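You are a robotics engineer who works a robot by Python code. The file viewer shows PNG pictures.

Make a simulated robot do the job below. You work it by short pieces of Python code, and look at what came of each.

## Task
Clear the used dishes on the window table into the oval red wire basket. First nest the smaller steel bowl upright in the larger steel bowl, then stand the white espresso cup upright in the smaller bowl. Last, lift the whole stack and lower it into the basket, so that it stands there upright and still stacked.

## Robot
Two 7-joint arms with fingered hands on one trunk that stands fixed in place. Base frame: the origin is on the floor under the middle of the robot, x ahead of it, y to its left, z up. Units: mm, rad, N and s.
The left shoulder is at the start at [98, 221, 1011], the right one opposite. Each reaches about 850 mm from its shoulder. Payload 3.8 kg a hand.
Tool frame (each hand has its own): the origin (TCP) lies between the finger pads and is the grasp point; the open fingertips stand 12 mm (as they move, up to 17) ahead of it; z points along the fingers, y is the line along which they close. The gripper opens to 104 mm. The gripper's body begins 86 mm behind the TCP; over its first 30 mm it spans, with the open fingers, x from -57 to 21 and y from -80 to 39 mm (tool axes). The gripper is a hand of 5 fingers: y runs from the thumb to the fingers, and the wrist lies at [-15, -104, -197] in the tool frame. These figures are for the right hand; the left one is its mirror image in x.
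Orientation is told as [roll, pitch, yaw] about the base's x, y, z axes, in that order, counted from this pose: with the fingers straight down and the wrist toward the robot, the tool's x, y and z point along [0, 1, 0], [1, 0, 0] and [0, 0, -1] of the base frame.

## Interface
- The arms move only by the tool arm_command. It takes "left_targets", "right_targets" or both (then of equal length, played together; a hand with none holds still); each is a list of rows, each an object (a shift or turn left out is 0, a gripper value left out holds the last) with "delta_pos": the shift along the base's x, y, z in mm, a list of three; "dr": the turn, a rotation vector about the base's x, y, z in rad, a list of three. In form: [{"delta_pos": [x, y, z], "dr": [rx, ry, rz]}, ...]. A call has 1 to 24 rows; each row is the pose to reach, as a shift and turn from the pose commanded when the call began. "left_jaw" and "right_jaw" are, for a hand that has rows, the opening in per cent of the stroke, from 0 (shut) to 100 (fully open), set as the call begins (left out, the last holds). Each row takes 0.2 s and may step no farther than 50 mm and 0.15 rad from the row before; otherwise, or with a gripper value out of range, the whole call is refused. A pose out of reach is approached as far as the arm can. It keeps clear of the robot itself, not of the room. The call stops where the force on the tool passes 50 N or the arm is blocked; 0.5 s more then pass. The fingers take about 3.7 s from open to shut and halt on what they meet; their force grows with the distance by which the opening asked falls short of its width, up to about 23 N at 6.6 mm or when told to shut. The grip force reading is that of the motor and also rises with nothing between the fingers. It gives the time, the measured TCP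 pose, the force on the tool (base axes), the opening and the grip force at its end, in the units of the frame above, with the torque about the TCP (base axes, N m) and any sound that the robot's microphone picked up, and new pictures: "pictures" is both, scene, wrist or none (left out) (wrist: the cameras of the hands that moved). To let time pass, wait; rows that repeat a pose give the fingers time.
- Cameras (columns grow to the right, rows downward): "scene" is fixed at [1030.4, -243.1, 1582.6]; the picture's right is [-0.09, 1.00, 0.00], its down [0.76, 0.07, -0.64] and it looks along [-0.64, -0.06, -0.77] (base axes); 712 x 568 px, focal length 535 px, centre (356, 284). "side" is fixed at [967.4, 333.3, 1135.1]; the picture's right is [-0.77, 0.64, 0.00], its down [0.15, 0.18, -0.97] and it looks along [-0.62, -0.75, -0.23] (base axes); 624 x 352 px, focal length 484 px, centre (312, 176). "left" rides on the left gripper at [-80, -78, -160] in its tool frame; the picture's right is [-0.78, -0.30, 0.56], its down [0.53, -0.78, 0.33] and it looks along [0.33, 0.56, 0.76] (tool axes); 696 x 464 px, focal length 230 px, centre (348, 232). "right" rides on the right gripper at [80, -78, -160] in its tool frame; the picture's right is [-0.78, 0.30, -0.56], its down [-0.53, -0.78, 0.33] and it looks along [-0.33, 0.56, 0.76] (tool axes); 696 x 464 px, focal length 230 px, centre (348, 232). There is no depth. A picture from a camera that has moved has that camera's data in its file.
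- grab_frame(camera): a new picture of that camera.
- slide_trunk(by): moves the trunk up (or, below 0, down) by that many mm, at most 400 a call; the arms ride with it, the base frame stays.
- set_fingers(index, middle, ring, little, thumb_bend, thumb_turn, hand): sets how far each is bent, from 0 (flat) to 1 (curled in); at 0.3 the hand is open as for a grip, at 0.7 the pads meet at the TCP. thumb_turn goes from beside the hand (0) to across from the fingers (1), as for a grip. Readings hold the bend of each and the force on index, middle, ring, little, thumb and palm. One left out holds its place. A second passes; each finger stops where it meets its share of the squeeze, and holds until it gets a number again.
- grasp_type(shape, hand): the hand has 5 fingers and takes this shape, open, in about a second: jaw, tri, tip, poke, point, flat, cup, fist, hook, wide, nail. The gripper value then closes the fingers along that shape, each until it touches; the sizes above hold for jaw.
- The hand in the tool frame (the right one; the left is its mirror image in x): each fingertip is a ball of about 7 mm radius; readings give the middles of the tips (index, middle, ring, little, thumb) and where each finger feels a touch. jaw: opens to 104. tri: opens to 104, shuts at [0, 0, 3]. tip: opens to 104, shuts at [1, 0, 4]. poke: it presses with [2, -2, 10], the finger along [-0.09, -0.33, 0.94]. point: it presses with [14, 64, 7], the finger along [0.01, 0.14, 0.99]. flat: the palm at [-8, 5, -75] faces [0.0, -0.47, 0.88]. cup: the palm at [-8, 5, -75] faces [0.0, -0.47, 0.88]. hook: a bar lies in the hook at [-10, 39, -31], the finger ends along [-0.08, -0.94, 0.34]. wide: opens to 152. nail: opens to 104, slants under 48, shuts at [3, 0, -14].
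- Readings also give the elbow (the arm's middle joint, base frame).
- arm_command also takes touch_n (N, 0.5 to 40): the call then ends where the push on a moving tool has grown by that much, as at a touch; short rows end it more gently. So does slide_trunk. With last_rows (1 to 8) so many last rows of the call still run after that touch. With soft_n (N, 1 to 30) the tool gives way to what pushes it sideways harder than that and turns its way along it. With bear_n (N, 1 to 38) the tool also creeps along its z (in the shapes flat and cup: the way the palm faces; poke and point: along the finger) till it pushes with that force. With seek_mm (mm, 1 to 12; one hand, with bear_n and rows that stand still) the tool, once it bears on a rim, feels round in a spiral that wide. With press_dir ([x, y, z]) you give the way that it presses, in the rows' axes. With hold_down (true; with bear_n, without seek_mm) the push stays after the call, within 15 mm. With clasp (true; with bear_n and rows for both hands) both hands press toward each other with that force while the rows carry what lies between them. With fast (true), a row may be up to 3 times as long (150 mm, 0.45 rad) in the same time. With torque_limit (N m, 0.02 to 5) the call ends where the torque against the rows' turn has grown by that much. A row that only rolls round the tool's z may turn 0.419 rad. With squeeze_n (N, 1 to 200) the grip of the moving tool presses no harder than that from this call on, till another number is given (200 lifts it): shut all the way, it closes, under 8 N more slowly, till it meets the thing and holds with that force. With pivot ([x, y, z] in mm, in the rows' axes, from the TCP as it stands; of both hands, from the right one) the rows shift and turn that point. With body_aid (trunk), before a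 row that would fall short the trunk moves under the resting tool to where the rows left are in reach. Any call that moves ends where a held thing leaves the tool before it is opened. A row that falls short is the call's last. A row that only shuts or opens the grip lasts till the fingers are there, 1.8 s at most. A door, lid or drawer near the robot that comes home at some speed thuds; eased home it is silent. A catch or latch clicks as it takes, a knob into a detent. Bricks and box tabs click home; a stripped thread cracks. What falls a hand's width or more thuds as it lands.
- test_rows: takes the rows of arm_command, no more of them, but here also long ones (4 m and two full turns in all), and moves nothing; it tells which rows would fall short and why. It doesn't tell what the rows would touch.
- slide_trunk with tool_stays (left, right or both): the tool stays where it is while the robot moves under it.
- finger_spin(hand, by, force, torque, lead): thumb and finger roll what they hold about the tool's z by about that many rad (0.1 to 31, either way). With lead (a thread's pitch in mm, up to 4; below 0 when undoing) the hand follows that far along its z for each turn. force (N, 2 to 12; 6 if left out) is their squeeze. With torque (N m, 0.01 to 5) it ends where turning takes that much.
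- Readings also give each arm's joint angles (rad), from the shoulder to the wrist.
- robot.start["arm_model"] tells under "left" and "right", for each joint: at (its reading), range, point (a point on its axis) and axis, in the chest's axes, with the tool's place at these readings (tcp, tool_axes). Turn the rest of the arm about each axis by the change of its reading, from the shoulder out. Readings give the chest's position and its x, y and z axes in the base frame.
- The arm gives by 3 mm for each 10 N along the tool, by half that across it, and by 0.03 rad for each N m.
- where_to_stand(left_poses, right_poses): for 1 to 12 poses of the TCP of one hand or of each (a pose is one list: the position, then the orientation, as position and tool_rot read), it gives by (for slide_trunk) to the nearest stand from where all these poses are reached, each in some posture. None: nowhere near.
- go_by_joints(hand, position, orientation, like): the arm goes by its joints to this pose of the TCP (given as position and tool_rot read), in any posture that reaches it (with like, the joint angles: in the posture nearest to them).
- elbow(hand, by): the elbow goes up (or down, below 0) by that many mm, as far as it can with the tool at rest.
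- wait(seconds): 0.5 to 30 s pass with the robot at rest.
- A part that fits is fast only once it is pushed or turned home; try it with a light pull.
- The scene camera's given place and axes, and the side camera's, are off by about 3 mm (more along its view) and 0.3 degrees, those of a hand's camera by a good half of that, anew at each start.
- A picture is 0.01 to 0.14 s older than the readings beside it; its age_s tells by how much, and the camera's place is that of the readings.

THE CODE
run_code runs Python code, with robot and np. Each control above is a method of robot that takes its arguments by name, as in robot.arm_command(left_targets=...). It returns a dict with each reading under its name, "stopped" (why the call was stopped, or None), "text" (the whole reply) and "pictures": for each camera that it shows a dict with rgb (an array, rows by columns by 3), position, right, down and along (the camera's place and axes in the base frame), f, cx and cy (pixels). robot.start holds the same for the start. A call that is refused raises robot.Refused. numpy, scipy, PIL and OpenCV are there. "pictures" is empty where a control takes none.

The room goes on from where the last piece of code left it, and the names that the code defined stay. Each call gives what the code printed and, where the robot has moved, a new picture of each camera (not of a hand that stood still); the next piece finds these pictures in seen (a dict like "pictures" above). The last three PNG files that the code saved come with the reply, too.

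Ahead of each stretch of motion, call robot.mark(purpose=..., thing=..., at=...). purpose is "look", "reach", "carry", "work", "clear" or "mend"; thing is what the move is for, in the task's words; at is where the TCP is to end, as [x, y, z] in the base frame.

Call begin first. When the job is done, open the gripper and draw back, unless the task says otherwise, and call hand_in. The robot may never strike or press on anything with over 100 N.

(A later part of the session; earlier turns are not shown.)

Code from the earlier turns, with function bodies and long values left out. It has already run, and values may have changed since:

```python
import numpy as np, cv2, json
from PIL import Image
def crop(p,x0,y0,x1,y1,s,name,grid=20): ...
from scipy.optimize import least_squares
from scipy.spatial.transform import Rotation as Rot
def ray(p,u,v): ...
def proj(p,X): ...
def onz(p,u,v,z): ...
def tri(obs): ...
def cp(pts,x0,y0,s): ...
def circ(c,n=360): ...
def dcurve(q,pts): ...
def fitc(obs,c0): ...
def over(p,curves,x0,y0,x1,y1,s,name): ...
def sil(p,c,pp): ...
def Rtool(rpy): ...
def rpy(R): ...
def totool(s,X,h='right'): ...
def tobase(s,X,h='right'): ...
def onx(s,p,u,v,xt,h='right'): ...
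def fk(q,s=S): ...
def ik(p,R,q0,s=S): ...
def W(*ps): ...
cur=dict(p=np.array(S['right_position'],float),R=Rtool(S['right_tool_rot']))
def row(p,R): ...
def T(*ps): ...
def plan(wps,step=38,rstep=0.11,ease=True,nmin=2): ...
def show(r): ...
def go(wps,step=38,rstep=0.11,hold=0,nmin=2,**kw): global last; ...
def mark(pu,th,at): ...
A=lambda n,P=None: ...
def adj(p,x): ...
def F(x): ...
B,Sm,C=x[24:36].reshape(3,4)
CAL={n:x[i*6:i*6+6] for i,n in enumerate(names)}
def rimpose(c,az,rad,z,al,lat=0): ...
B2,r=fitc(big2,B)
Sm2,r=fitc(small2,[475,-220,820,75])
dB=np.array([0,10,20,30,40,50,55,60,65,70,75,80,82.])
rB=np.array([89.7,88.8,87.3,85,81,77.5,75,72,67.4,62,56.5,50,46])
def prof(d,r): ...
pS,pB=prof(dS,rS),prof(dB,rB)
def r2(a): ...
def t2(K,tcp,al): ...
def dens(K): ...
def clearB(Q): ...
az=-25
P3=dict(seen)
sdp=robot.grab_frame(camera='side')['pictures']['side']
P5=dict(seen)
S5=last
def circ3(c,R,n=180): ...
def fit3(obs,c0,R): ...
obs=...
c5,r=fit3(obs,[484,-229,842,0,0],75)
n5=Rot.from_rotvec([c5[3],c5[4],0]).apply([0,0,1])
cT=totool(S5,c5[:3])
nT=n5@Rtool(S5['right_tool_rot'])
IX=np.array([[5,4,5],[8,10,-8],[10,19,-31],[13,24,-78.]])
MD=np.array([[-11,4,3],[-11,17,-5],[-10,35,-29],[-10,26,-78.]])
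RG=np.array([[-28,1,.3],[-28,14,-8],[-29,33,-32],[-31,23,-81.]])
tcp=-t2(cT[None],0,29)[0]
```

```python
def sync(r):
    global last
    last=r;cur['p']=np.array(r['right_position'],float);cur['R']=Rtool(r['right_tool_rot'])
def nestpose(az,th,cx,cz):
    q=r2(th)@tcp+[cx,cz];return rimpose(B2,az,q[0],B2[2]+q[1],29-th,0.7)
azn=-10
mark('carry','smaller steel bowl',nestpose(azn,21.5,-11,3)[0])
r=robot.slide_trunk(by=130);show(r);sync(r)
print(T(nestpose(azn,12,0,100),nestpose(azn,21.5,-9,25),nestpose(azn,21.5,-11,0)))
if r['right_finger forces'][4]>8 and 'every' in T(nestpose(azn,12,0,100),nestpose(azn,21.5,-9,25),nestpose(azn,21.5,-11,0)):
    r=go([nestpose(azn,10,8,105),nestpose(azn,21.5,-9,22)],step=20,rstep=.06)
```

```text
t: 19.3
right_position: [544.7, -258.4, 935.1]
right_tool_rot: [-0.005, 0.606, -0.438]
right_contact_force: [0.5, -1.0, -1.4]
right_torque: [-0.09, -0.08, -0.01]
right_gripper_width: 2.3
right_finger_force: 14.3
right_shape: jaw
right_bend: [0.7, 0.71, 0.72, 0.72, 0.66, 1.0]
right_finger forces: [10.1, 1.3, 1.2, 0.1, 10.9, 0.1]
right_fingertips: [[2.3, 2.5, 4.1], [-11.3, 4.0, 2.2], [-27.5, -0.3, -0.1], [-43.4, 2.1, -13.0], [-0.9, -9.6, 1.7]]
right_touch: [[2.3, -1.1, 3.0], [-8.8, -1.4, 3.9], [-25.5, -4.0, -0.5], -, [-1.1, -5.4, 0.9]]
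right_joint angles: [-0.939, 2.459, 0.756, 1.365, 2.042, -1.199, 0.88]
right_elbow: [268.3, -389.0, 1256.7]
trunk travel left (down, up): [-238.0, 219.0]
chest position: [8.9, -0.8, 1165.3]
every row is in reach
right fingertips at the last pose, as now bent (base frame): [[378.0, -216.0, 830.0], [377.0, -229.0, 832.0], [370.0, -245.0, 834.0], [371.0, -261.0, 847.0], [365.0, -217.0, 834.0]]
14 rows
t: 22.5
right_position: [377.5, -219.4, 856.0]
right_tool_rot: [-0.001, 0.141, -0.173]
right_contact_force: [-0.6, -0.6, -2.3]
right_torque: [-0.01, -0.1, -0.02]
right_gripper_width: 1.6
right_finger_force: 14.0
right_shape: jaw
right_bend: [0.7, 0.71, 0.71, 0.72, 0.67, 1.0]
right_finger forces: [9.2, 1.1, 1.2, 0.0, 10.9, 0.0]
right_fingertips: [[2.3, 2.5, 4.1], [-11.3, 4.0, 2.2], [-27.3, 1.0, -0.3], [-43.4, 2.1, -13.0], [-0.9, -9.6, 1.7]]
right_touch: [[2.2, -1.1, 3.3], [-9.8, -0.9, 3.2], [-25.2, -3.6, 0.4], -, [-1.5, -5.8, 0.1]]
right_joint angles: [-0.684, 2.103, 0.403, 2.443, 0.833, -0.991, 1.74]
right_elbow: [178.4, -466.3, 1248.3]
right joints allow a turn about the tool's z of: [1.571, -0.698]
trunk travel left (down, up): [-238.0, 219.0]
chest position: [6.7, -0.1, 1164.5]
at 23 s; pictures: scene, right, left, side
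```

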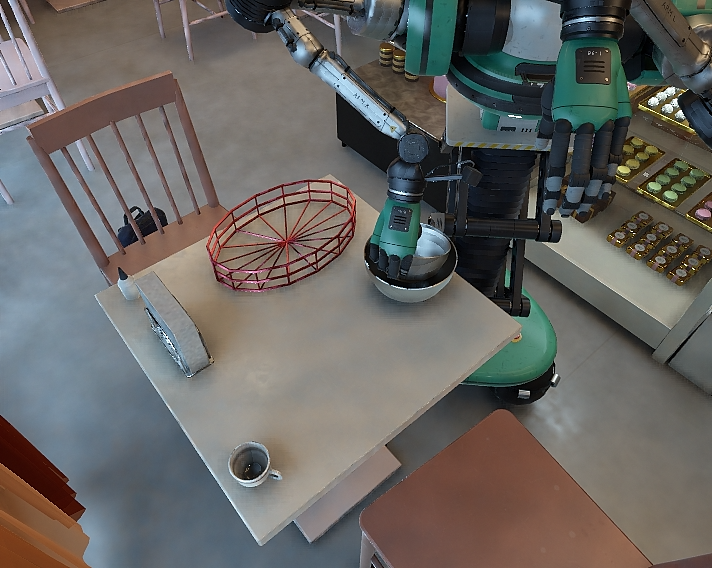

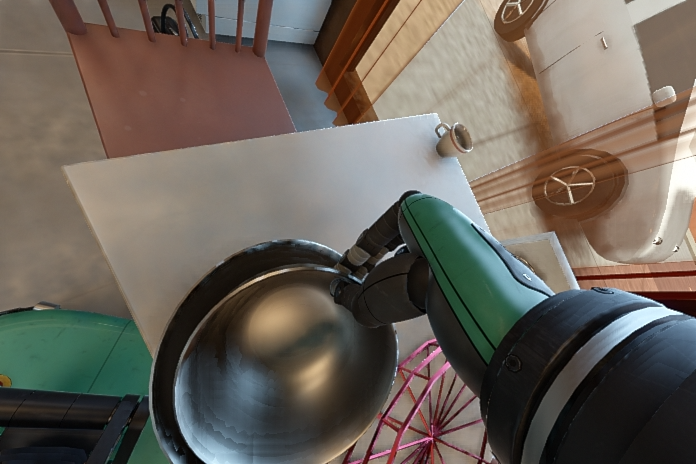

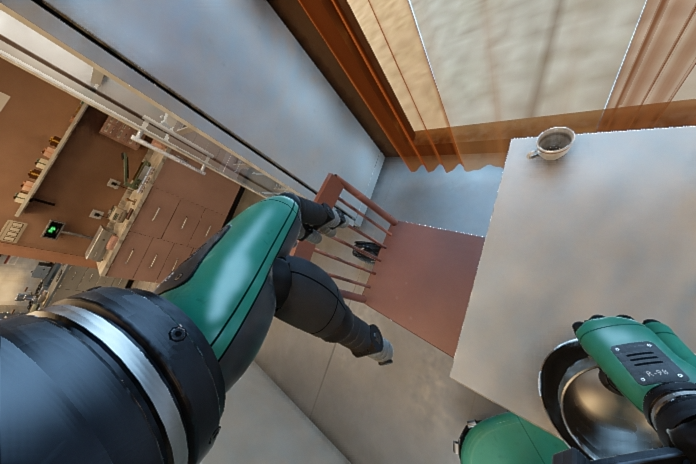

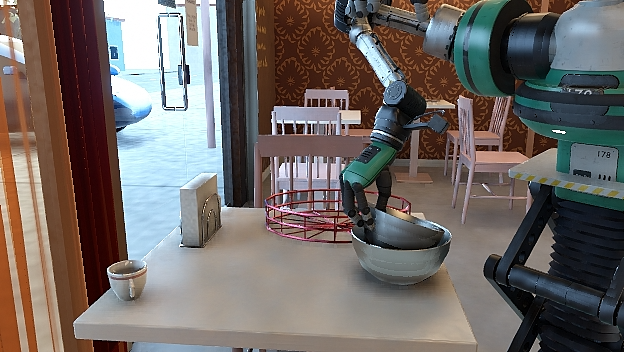

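```python
P6=dict(seen);S6=last
r=go([nestpose(azn,21.5,-10,1)],step=2.5,touch_n=2.0,hold=3)
sdp=robot.grab_frame(camera='side')['pictures']['side'];crop(sdp,320,160,470,300,7,'a.png')
print(nestpose(azn,21.5,-10,1))
```

```text
13 rows
t: 25.3
right_position: [375.4, -216.7, 836.0]
right_tool_rot: [-0.001, 0.139, -0.173]
right_contact_force: [-0.7, -0.1, -2.1]
right_mean force: [0.39, -0.16, -1.51]
right_torque: [0.0, -0.06, -0.01]
right_gripper_width: 1.1
right_finger_force: 13.9
right_shape: jaw
right_bend: [0.7, 0.71, 0.71, 0.72, 0.67, 1.0]
right_finger forces: [9.7, 2.1, 1.1, 0.0, 11.2, 0.0]
right_fingertips: [[2.3, 2.5, 4.1], [-10.9, 4.0, 2.7], [-27.3, 1.0, -0.3], [-43.4, 2.1, -13.0], [-0.9, -9.6, 1.7]]
right_touch: [[1.7, -1.3, 3.5], [-8.9, -0.9, 3.0], [-24.9, -4.6, 0.5], -, [-1.8, -4.6, 0.8]]
right_joint angles: [-0.771, 2.124, 0.414, 2.424, 0.749, -0.981, 1.803]
right_elbow: [190.8, -465.6, 1241.7]
right joints allow a turn about the tool's z of: [1.571, -1.047]
trunk travel left (down, up): [-238.0, 219.0]
chest position: [6.7, -0.1, 1164.5]
(array([ 376.305, -218.71 ,  833.571]), array([ 0.   ,  0.131, -0.175]))
at 25 s; pictures: scene, right, side, a.png
```

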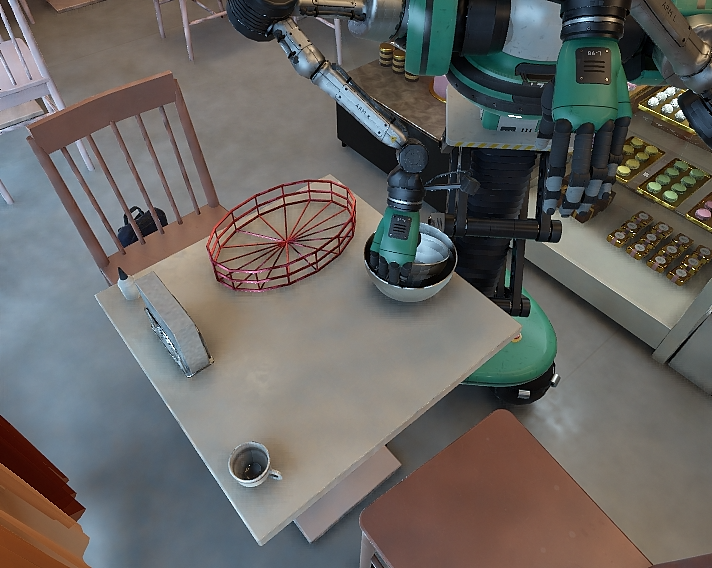

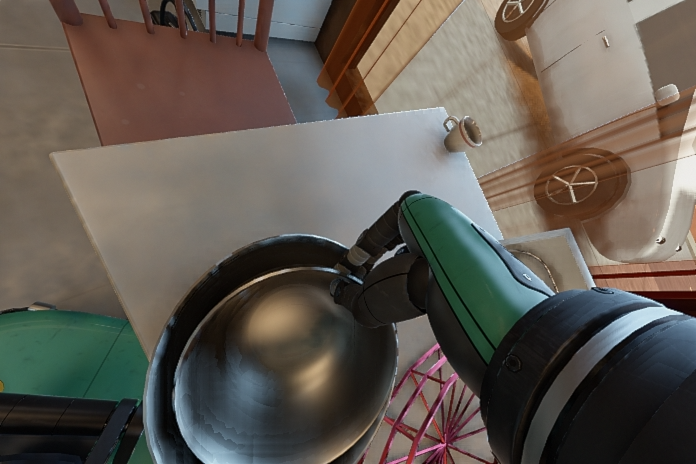

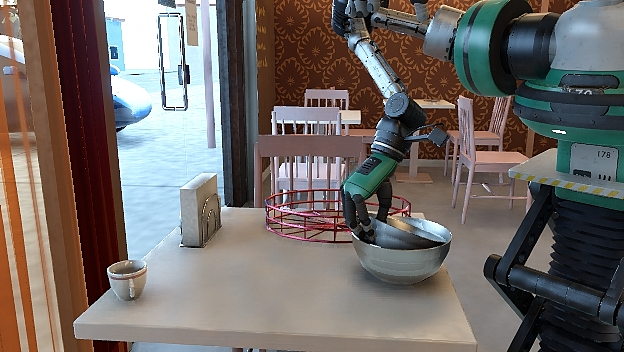

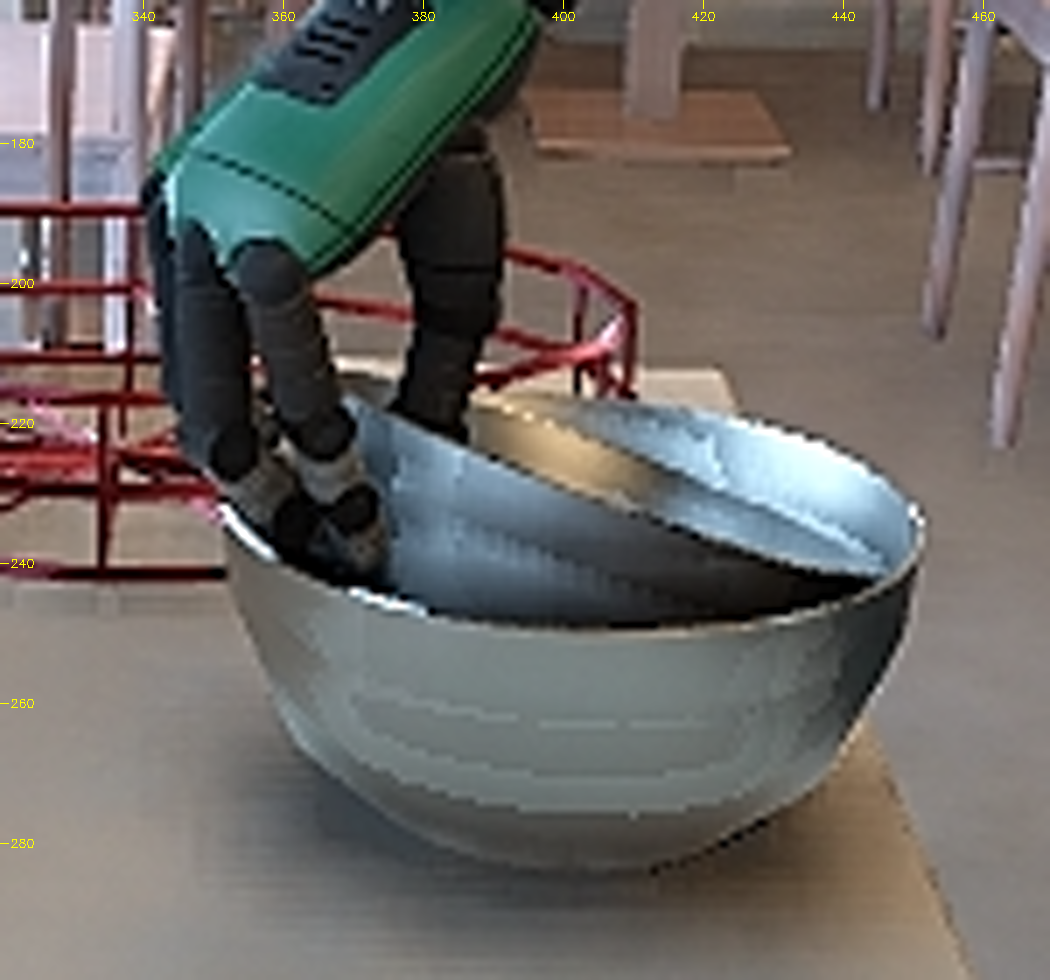

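```python
r=go([(cur['p']+[0,-1,-4],cur['R'])],step=1.5,touch_n=2.0,hold=4)
```

```text
8 rows
t: 26.5
right_position: [376.0, -218.5, 834.3]
right_tool_rot: [-0.001, 0.139, -0.173]
right_contact_force: [-0.2, 0.7, -1.5]
right_torque: [-0.02, -0.11, -0.01]
right_gripper_width: 1.1
right_finger_force: 14.2
right_shape: jaw
right_bend: [0.7, 0.71, 0.71, 0.72, 0.67, 1.0]
right_finger forces: [9.5, 3.0, 0.9, 0.0, 11.4, 0.0]
right_fingertips: [[2.3, 2.5, 4.1], [-11.3, 3.2, 3.0], [-27.3, 1.0, -0.3], [-43.4, 2.1, -13.0], [-0.9, -9.6, 1.7]]
right_touch: [[0.6, -1.2, 3.8], [-9.3, -1.0, 3.2], [-25.0, -3.1, 0.8], -, [-2.0, -5.6, 1.6]]
right_joint angles: [-0.773, 2.122, 0.41, 2.419, 0.745, -0.977, 1.801]
right_elbow: [191.8, -464.4, 1238.3]
right joints allow a turn about the tool's z of: [1.571, -3.491]
trunk travel left (down, up): [-237.0, 219.0]
chest position: [6.6, -0.1, 1164.5]
stopped in row 4 (right hand): the force on the tool changed by as much as was asked; the commanded pose now lies on the row's line, as far along as the tool got
at 27 s; pictures: scene, side
```

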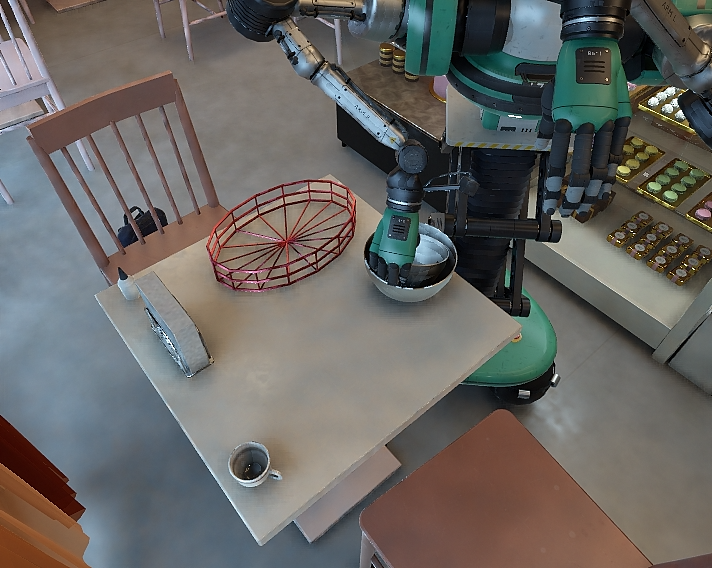

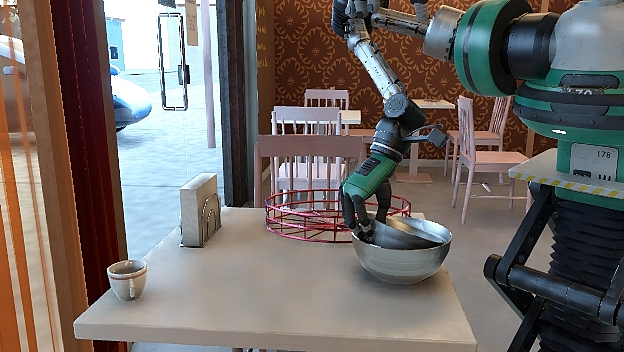

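```python
mark('clear','smaller steel bowl',cur['p']+[20,-4,40])
r=robot.set_fingers(thumb_bend=0.6,hand='right');show(r);last=r
sdp=robot.grab_frame(camera='side')['pictures']['side'];crop(sdp,320,160,470,300,7,'a.png')
Image.fromarray(robot.grab_frame(camera='right')['pictures']['right']['rgb']).save('b.png')
```

```text
t: 27.4
right_position: [375.8, -218.2, 835.0]
right_tool_rot: [0.001, 0.137, -0.171]
right_contact_force: [0.6, -0.3, 0.4]
right_mean force: [0.62, 0.14, 0.18]
right_torque: [0.0, -0.01, -0.06]
right_gripper_width: 8.8
right_finger_force: 0.3
right_shape: fingers
right_bend: [0.69, 0.71, 0.72, 0.72, 0.58, 1.0]
right_finger forces: [0.0, 1.2, 0.0, 0.0, 0.0, 0.0]
right_fingertips: [[1.8, 4.5, 4.3], [-10.5, 2.9, 2.1], [-27.3, 1.0, -0.3], [-43.4, 2.1, -13.0], [-2.1, -20.5, 2.4]]
right_touch: [-, [-11.0, 19.8, 0.6], -, -, -]
right_joint angles: [-0.777, 2.126, 0.414, 2.419, 0.744, -0.979, 1.806]
right_elbow: [194.4, -463.5, 1241.6]
trunk travel left (down, up): [-237.0, 219.0]
chest position: [6.5, -0.0, 1164.5]
at 28 s; pictures: scene, right, side, a.png, b.png
```

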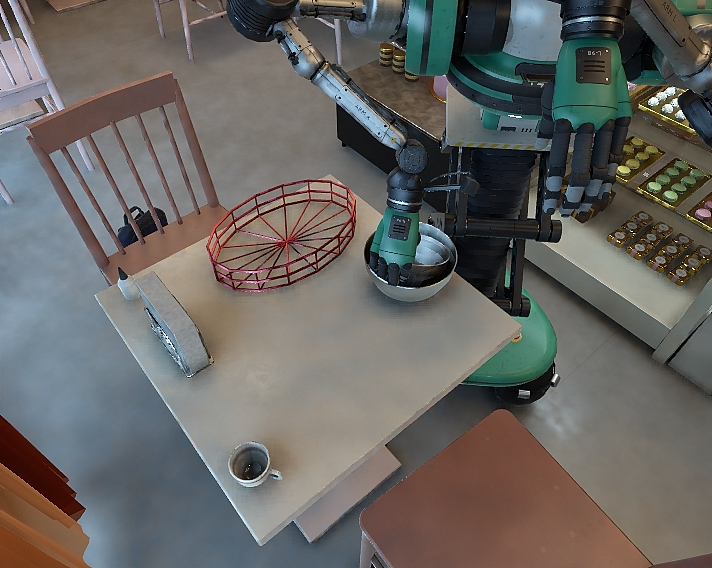

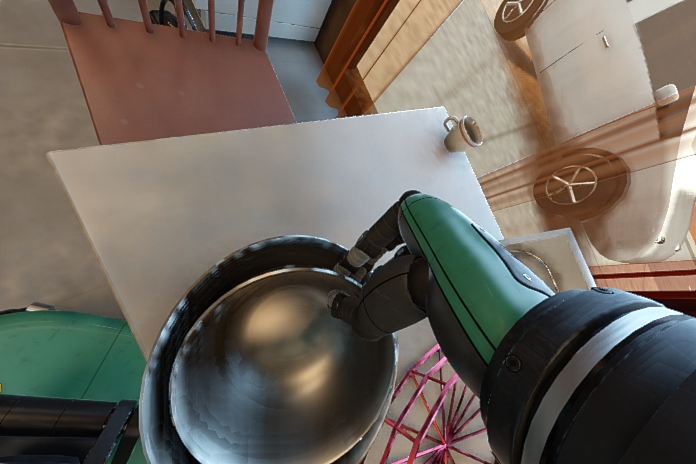

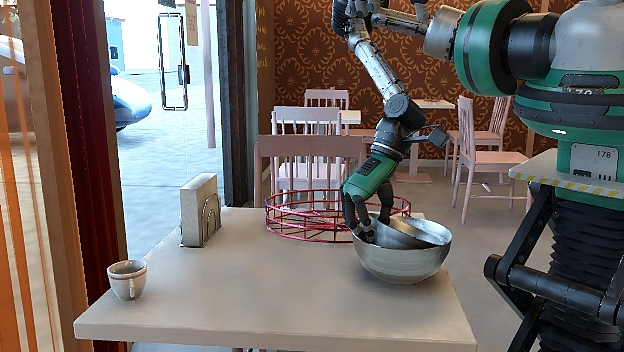

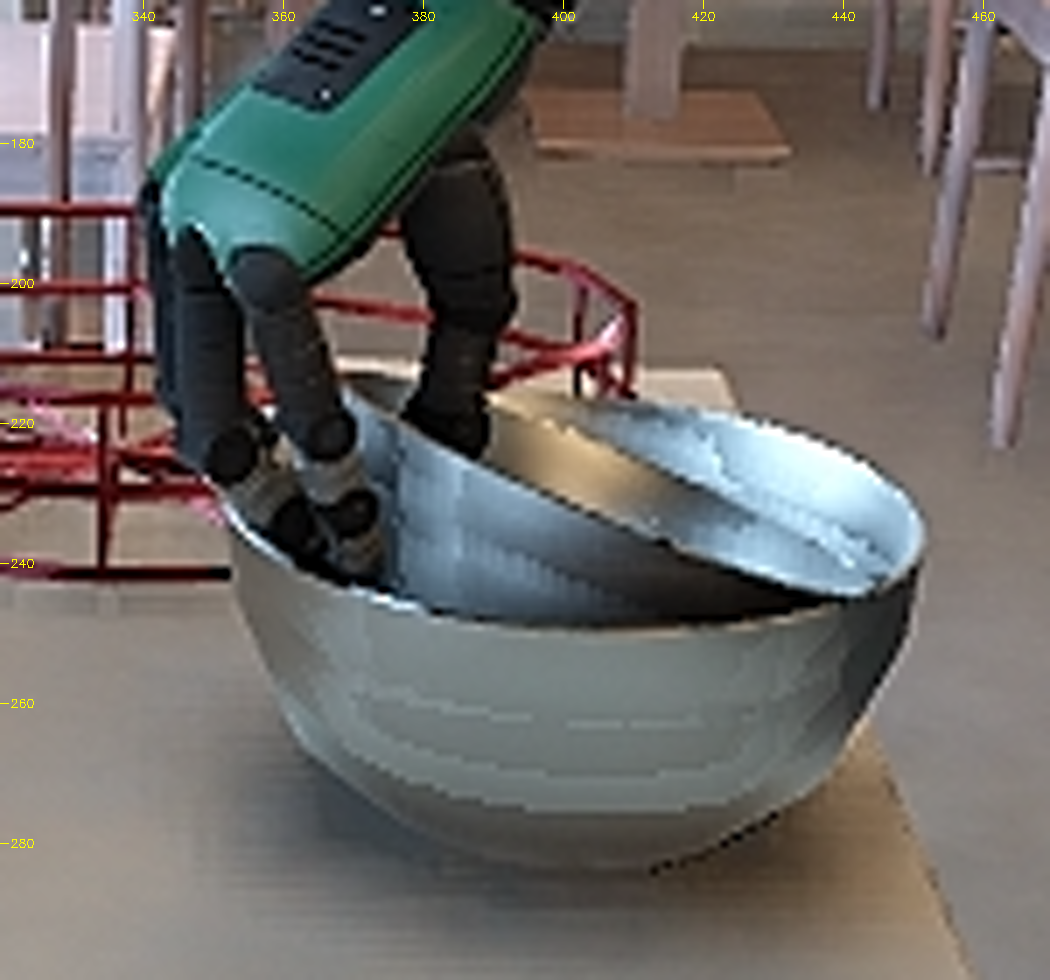

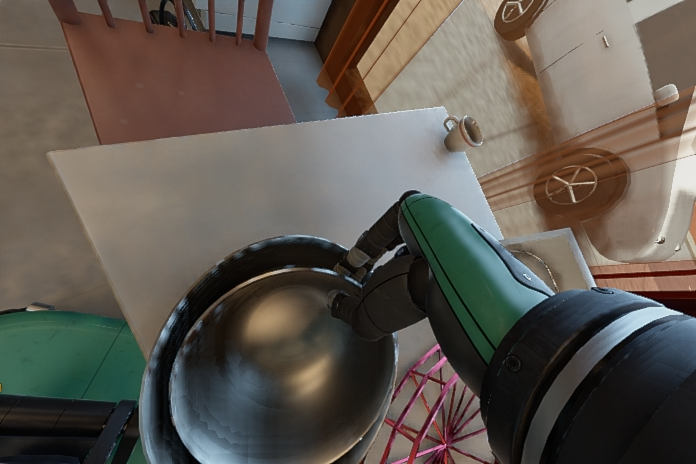

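```python
P7=dict(seen);S7=last
P7['left']=robot.grab_frame(camera='left')['pictures']['left']
crop(P7['right'],130,220,420,464,4,'a.png')
crop(P7['scene'],350,200,470,315,8,'b.png')
crop(P7['left'],520,300,696,464,6,'c.png')
```

```text
at 28 s; pictures: a.png, b.png, c.png
```

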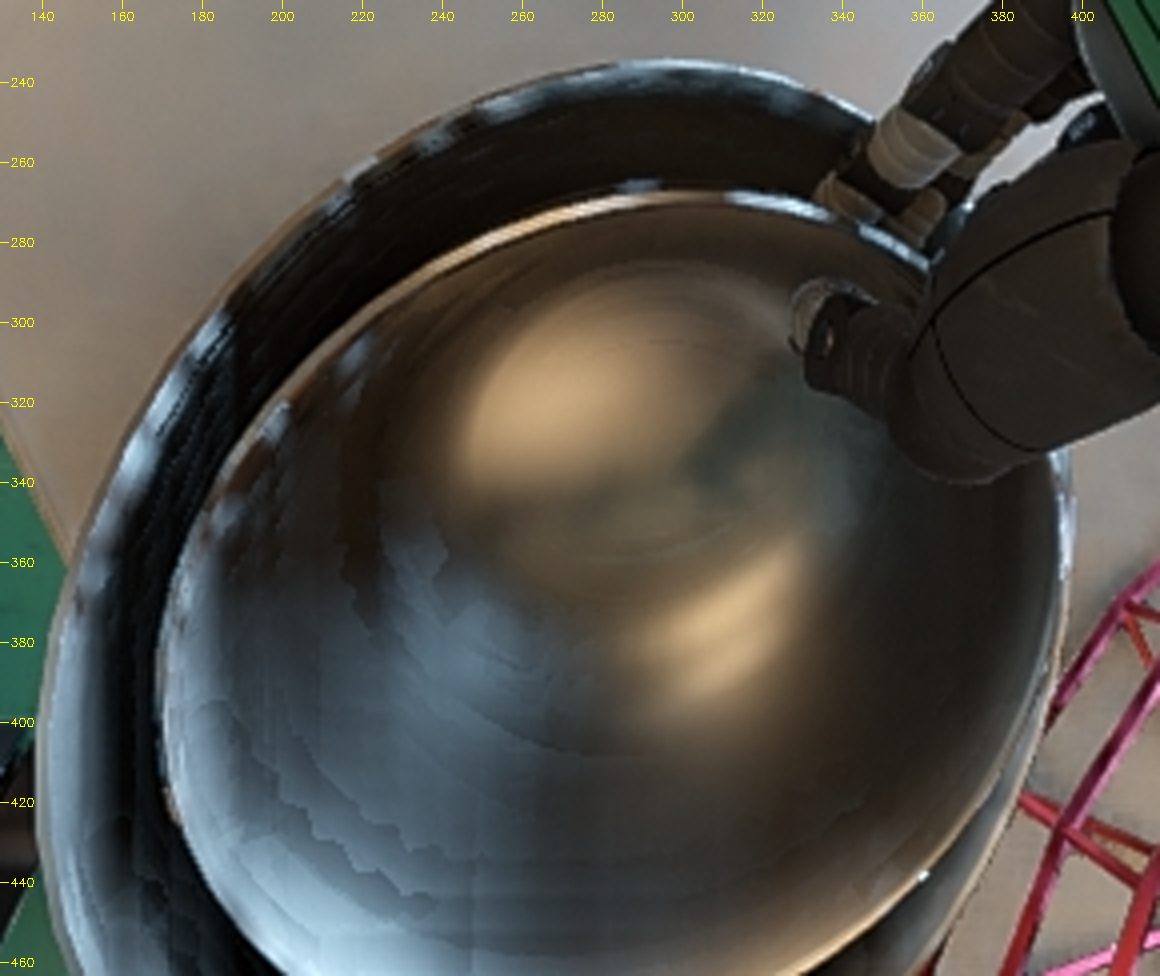

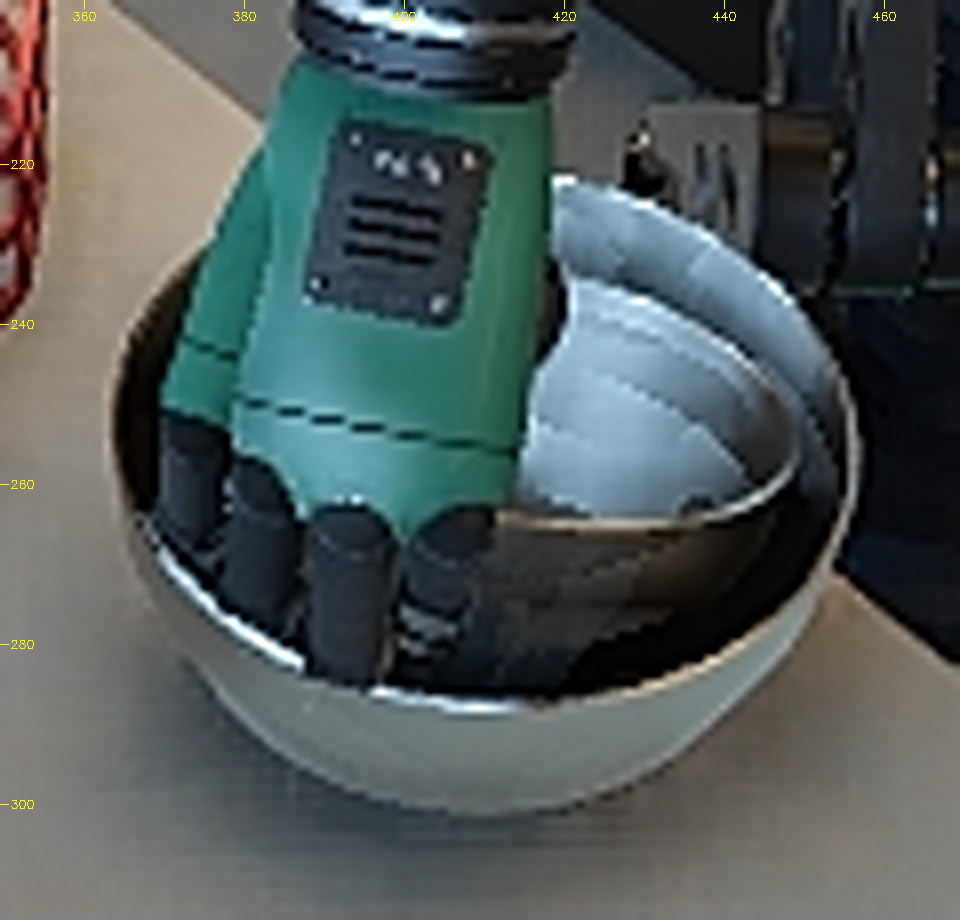

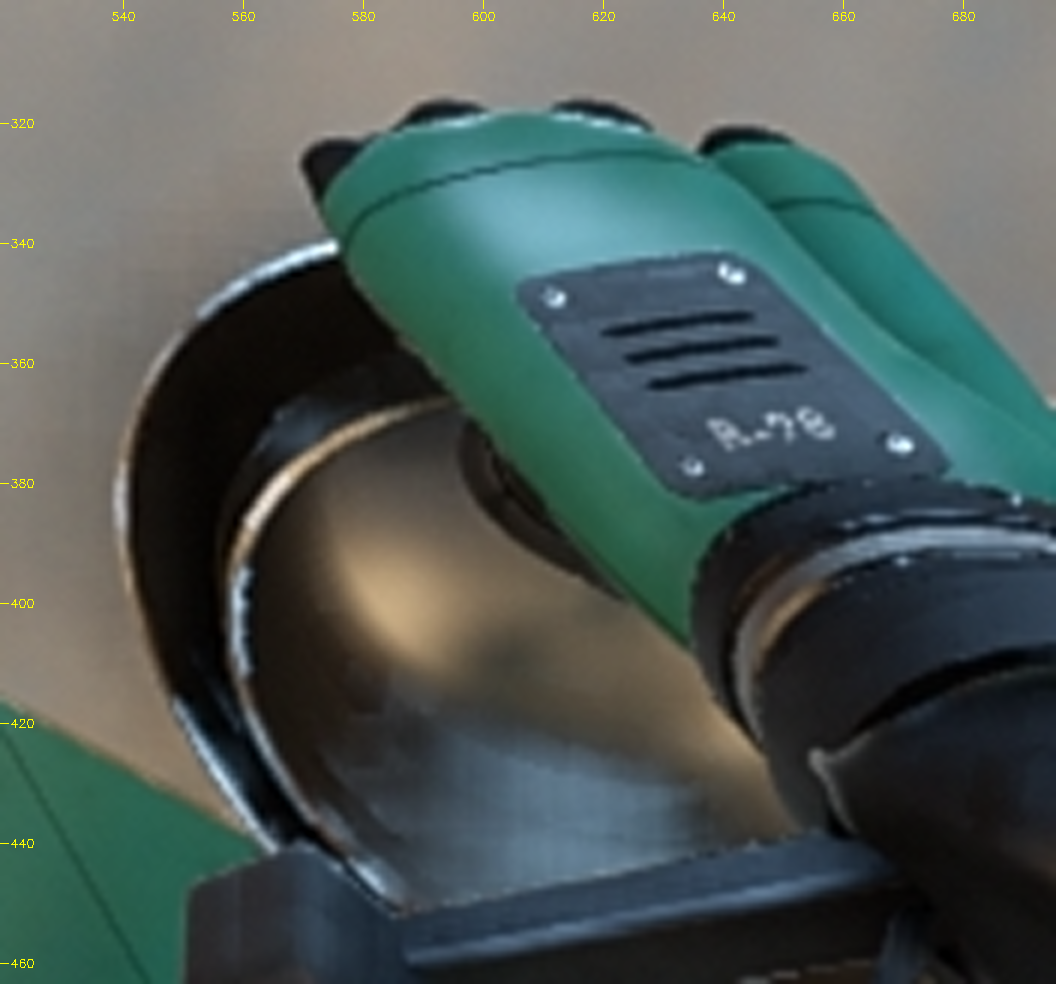

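```python
a_sc,a_sd,a_rt,a_lf=[A(n,P7) for n in ('scene','side','right','left')]
B3,r=fitc([(a_rt,cp([(70,970),(34,790),(65,580),(150,390),(290,218),(480,97),(670,58),(850,103),(1060,660),(1010,825),(950,925)],130,220,4)),
 (a_sc,cp([(110,420),(150,305),(570,174),(720,232),(830,350),(860,460),(800,605),(650,698),(480,716),(290,672),(170,580)],350,200,8)),
 (a_lf,cp([(330,239),(210,297),(135,400),(113,500),(150,660),(240,830)],520,300,6))],B2);print(B3,r)
c7,r=fit3([(a_rt,cp([(280,970),(180,845),(157,690),(200,490),(320,345),(480,233),(690,190),(820,205),(920,255),(1055,610),(1005,770),(920,885),(810,968)],130,220,4)),
 (a_sc,cp([(580,280),(700,322),(785,400),(798,450),(750,513),(630,533),(510,527)],350,200,8)),
 (a_lf,cp([(440,397),(320,440),(240,525),(226,630),(270,770),(380,905)],520,300,6)),
 (a_sd,cp([(480,462),(600,518),(750,573),(850,598)],320,160,7))],[300,-205,830,0,-.4],75);print(c7,r)
def desc(c,Bc):
    n=Rot.from_rotvec([c[3],c[4],0]).apply([0,0,1]);Q=circ3(c,73.3);hi=Q[Q[:,2].argmax()]
    print('tilt',np.degrees(np.arccos(n[2])).round(1),'high az',np.degrees(np.arctan2(-n[1],-n[0])).round(0),'offset',c[:3]-Bc[:3],'high pt',hi,'R',np.linalg.norm(hi[:2]-Bc[:2]));return hi
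hi=desc(c7,B3);print(totool(S7,hi));print(tobase(S7,S7['right_fingertips']))
```

```text
[ 310.221 -207.476  829.312   90.227] [-0.6  0.4 -0.  -0.2  0.2  0.2  0.6  0.4  0.   0.7 -0.7  0.1  0.   0.6  0.6 -0.4 -0.4 -0.2  0.4  0.2  0.8  0.5 -1.1 -1.1 -1.   0.1  0.1  1.9]
[ 298.838 -204.105  834.041   -0.138   -0.371] [-0.5  0.3 -1.3  1.3 -0.5  0.8 -0.   0.9  0.3 -1.6  0.4  0.9 -0.1 -0.3  0.5 -0.6 -1.2  0.3  0.5  1.1 -1.3 -1.1 -0.7 -0.8  0.7  1.9  0.   0.1 -0.3
 -0.8]
tilt 22.7 high az -20.0 offset [-11.383   3.371   4.728] high pt [ 362.367 -227.338  862.273] R 55.801602937914886
[-11.266 -15.297 -25.433]
[[ 379.921 -217.081  830.128]
 [ 376.56  -228.985  832.513]
 [ 372.167 -245.277  835.134]
 [ 372.206 -261.635  847.548]
 [ 355.108 -216.755  835.42 ]]
at 28 s; pictures: none, as the robot has not moved
```

```python
u=np.array([np.cos(np.radians(-15)),np.sin(np.radians(-15)),0])
p=cur['p'].copy()
mark('clear','smaller steel bowl',p+u*24+[0,0,27])
r=go([(p+u*24+[0,0,27],cur['R'])],step=4)
sdp=robot.grab_frame(camera='side')['pictures']['side'];crop(sdp,320,160,470,300,7,'a.png')
```

```text
11 rows
t: 30.3
right_position: [398.3, -224.6, 860.6]
right_tool_rot: [0.002, 0.138, -0.173]
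right_contact_force: [-0.3, 0.0, 0.2]
right_torque: [-0.01, 0.0, 0.0]
right_gripper_width: 8.8
right_finger_force: 0.1
right_shape: fingers
right_bend: [0.69, 0.71, 0.72, 0.72, 0.59, 1.0]
right_finger forces: [0.0, 0.0, 0.0, 0.0, 0.0, 0.0]
right_fingertips: [[2.2, 2.8, 3.4], [-10.5, 2.9, 2.1], [-27.3, 1.0, -0.3], [-43.4, 2.1, -13.0], [-2.0, -19.9, 3.3]]
right_joint angles: [-0.681, 2.122, 0.424, 2.377, 0.892, -0.953, 1.684]
right_elbow: [182.5, -463.7, 1252.1]
right joints allow a turn about the tool's z of: [1.745, -0.698]
trunk travel left (down, up): [-237.0, 219.0]
chest position: [6.5, -0.0, 1164.5]
at 30 s; pictures: scene, right, side, a.png
```

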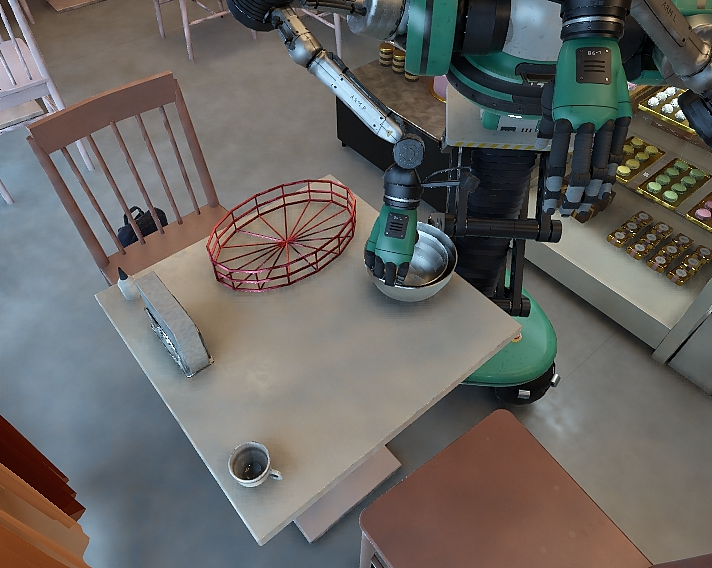

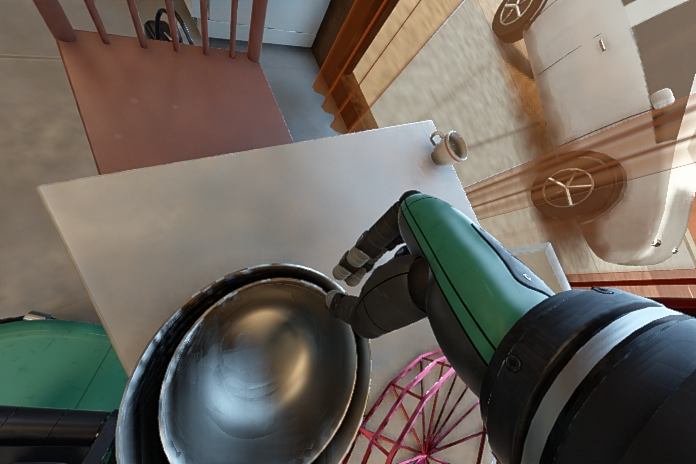

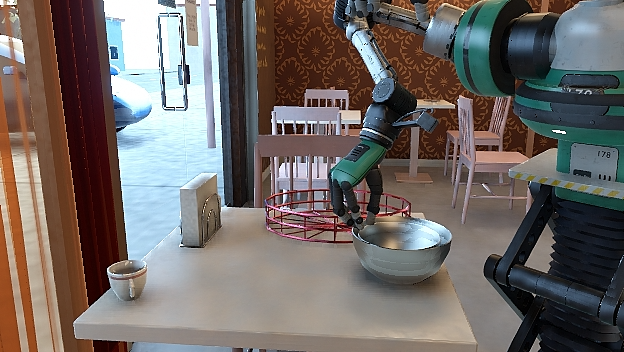

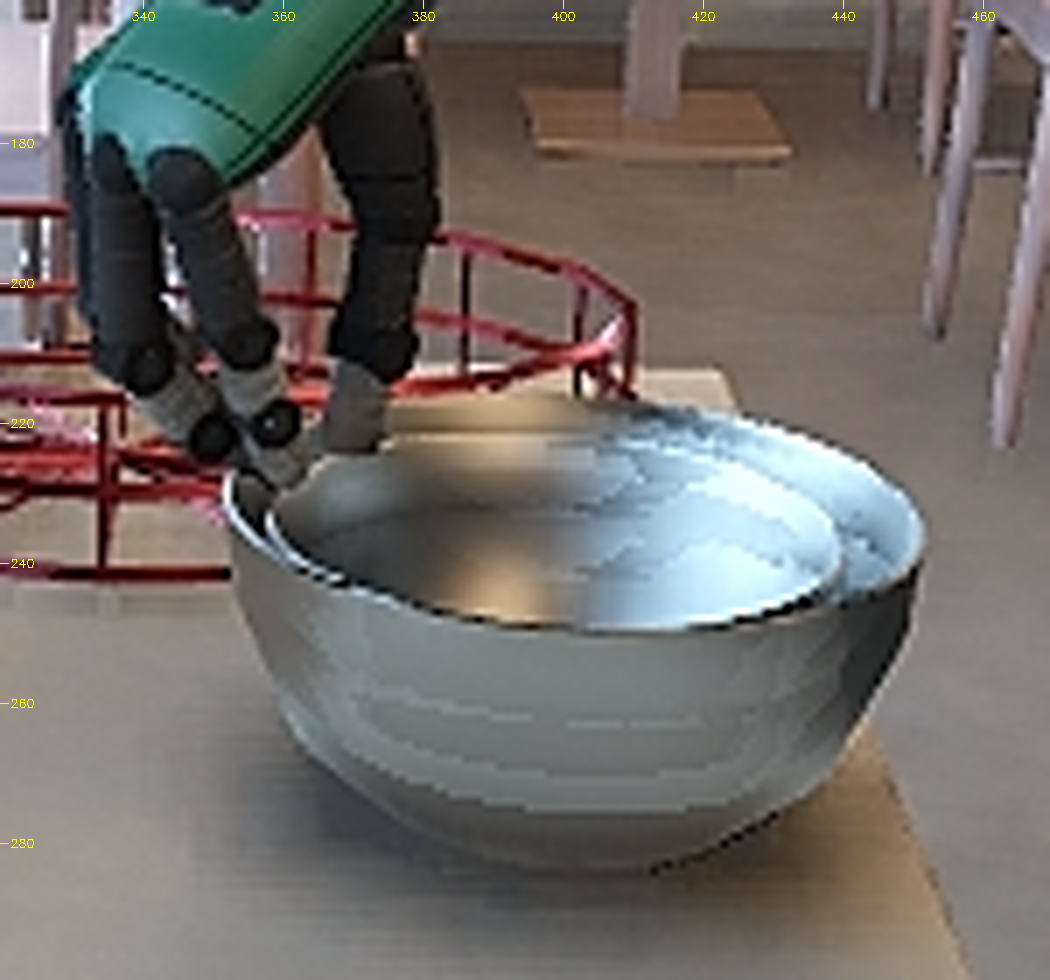

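```python
P8=dict(seen);S8=last
crop(P8['right'],100,245,390,464,4,'a.png')
crop(P8['scene'],350,200,470,315,8,'b.png')
over(A('right',P3),[circ(C)],490,30,610,140,8,'c.png')
print(T(rimpose(C,-13,0,985,0)))
print(T(rimpose(C,-13,-60,980,0)))
print(T(rimpose(C,-13,-100,980,0)))
```

```text
right hand would fall short: row 1 (row 1: joint 1, 2 at its end (1 is at the shoulder); short by 5.0 mm and 0.0 rad; another posture of the arm reaches the last pose; with body_aid the robot looks for a place from which the rows are in reach)
right fingertips at the last pose, as now bent (base frame): [[735.0, -432.0, 981.0], [732.0, -445.0, 983.0], [726.0, -461.0, 985.0], [723.0, -476.0, 998.0], [711.0, -431.0, 982.0]]
every row is in reach
right fingertips at the last pose, as now bent (base frame): [[676.0, -419.0, 976.0], [673.0, -432.0, 978.0], [667.0, -448.0, 980.0], [665.0, -463.0, 993.0], [653.0, -418.0, 977.0]]
every row is in reach
right fingertips at the last pose, as now bent (base frame): [[637.0, -410.0, 976.0], [634.0, -423.0, 978.0], [628.0, -439.0, 980.0], [626.0, -454.0, 993.0], [614.0, -409.0, 977.0]]
at 30 s; pictures: scene, side, a.png, b.png, c.png
```

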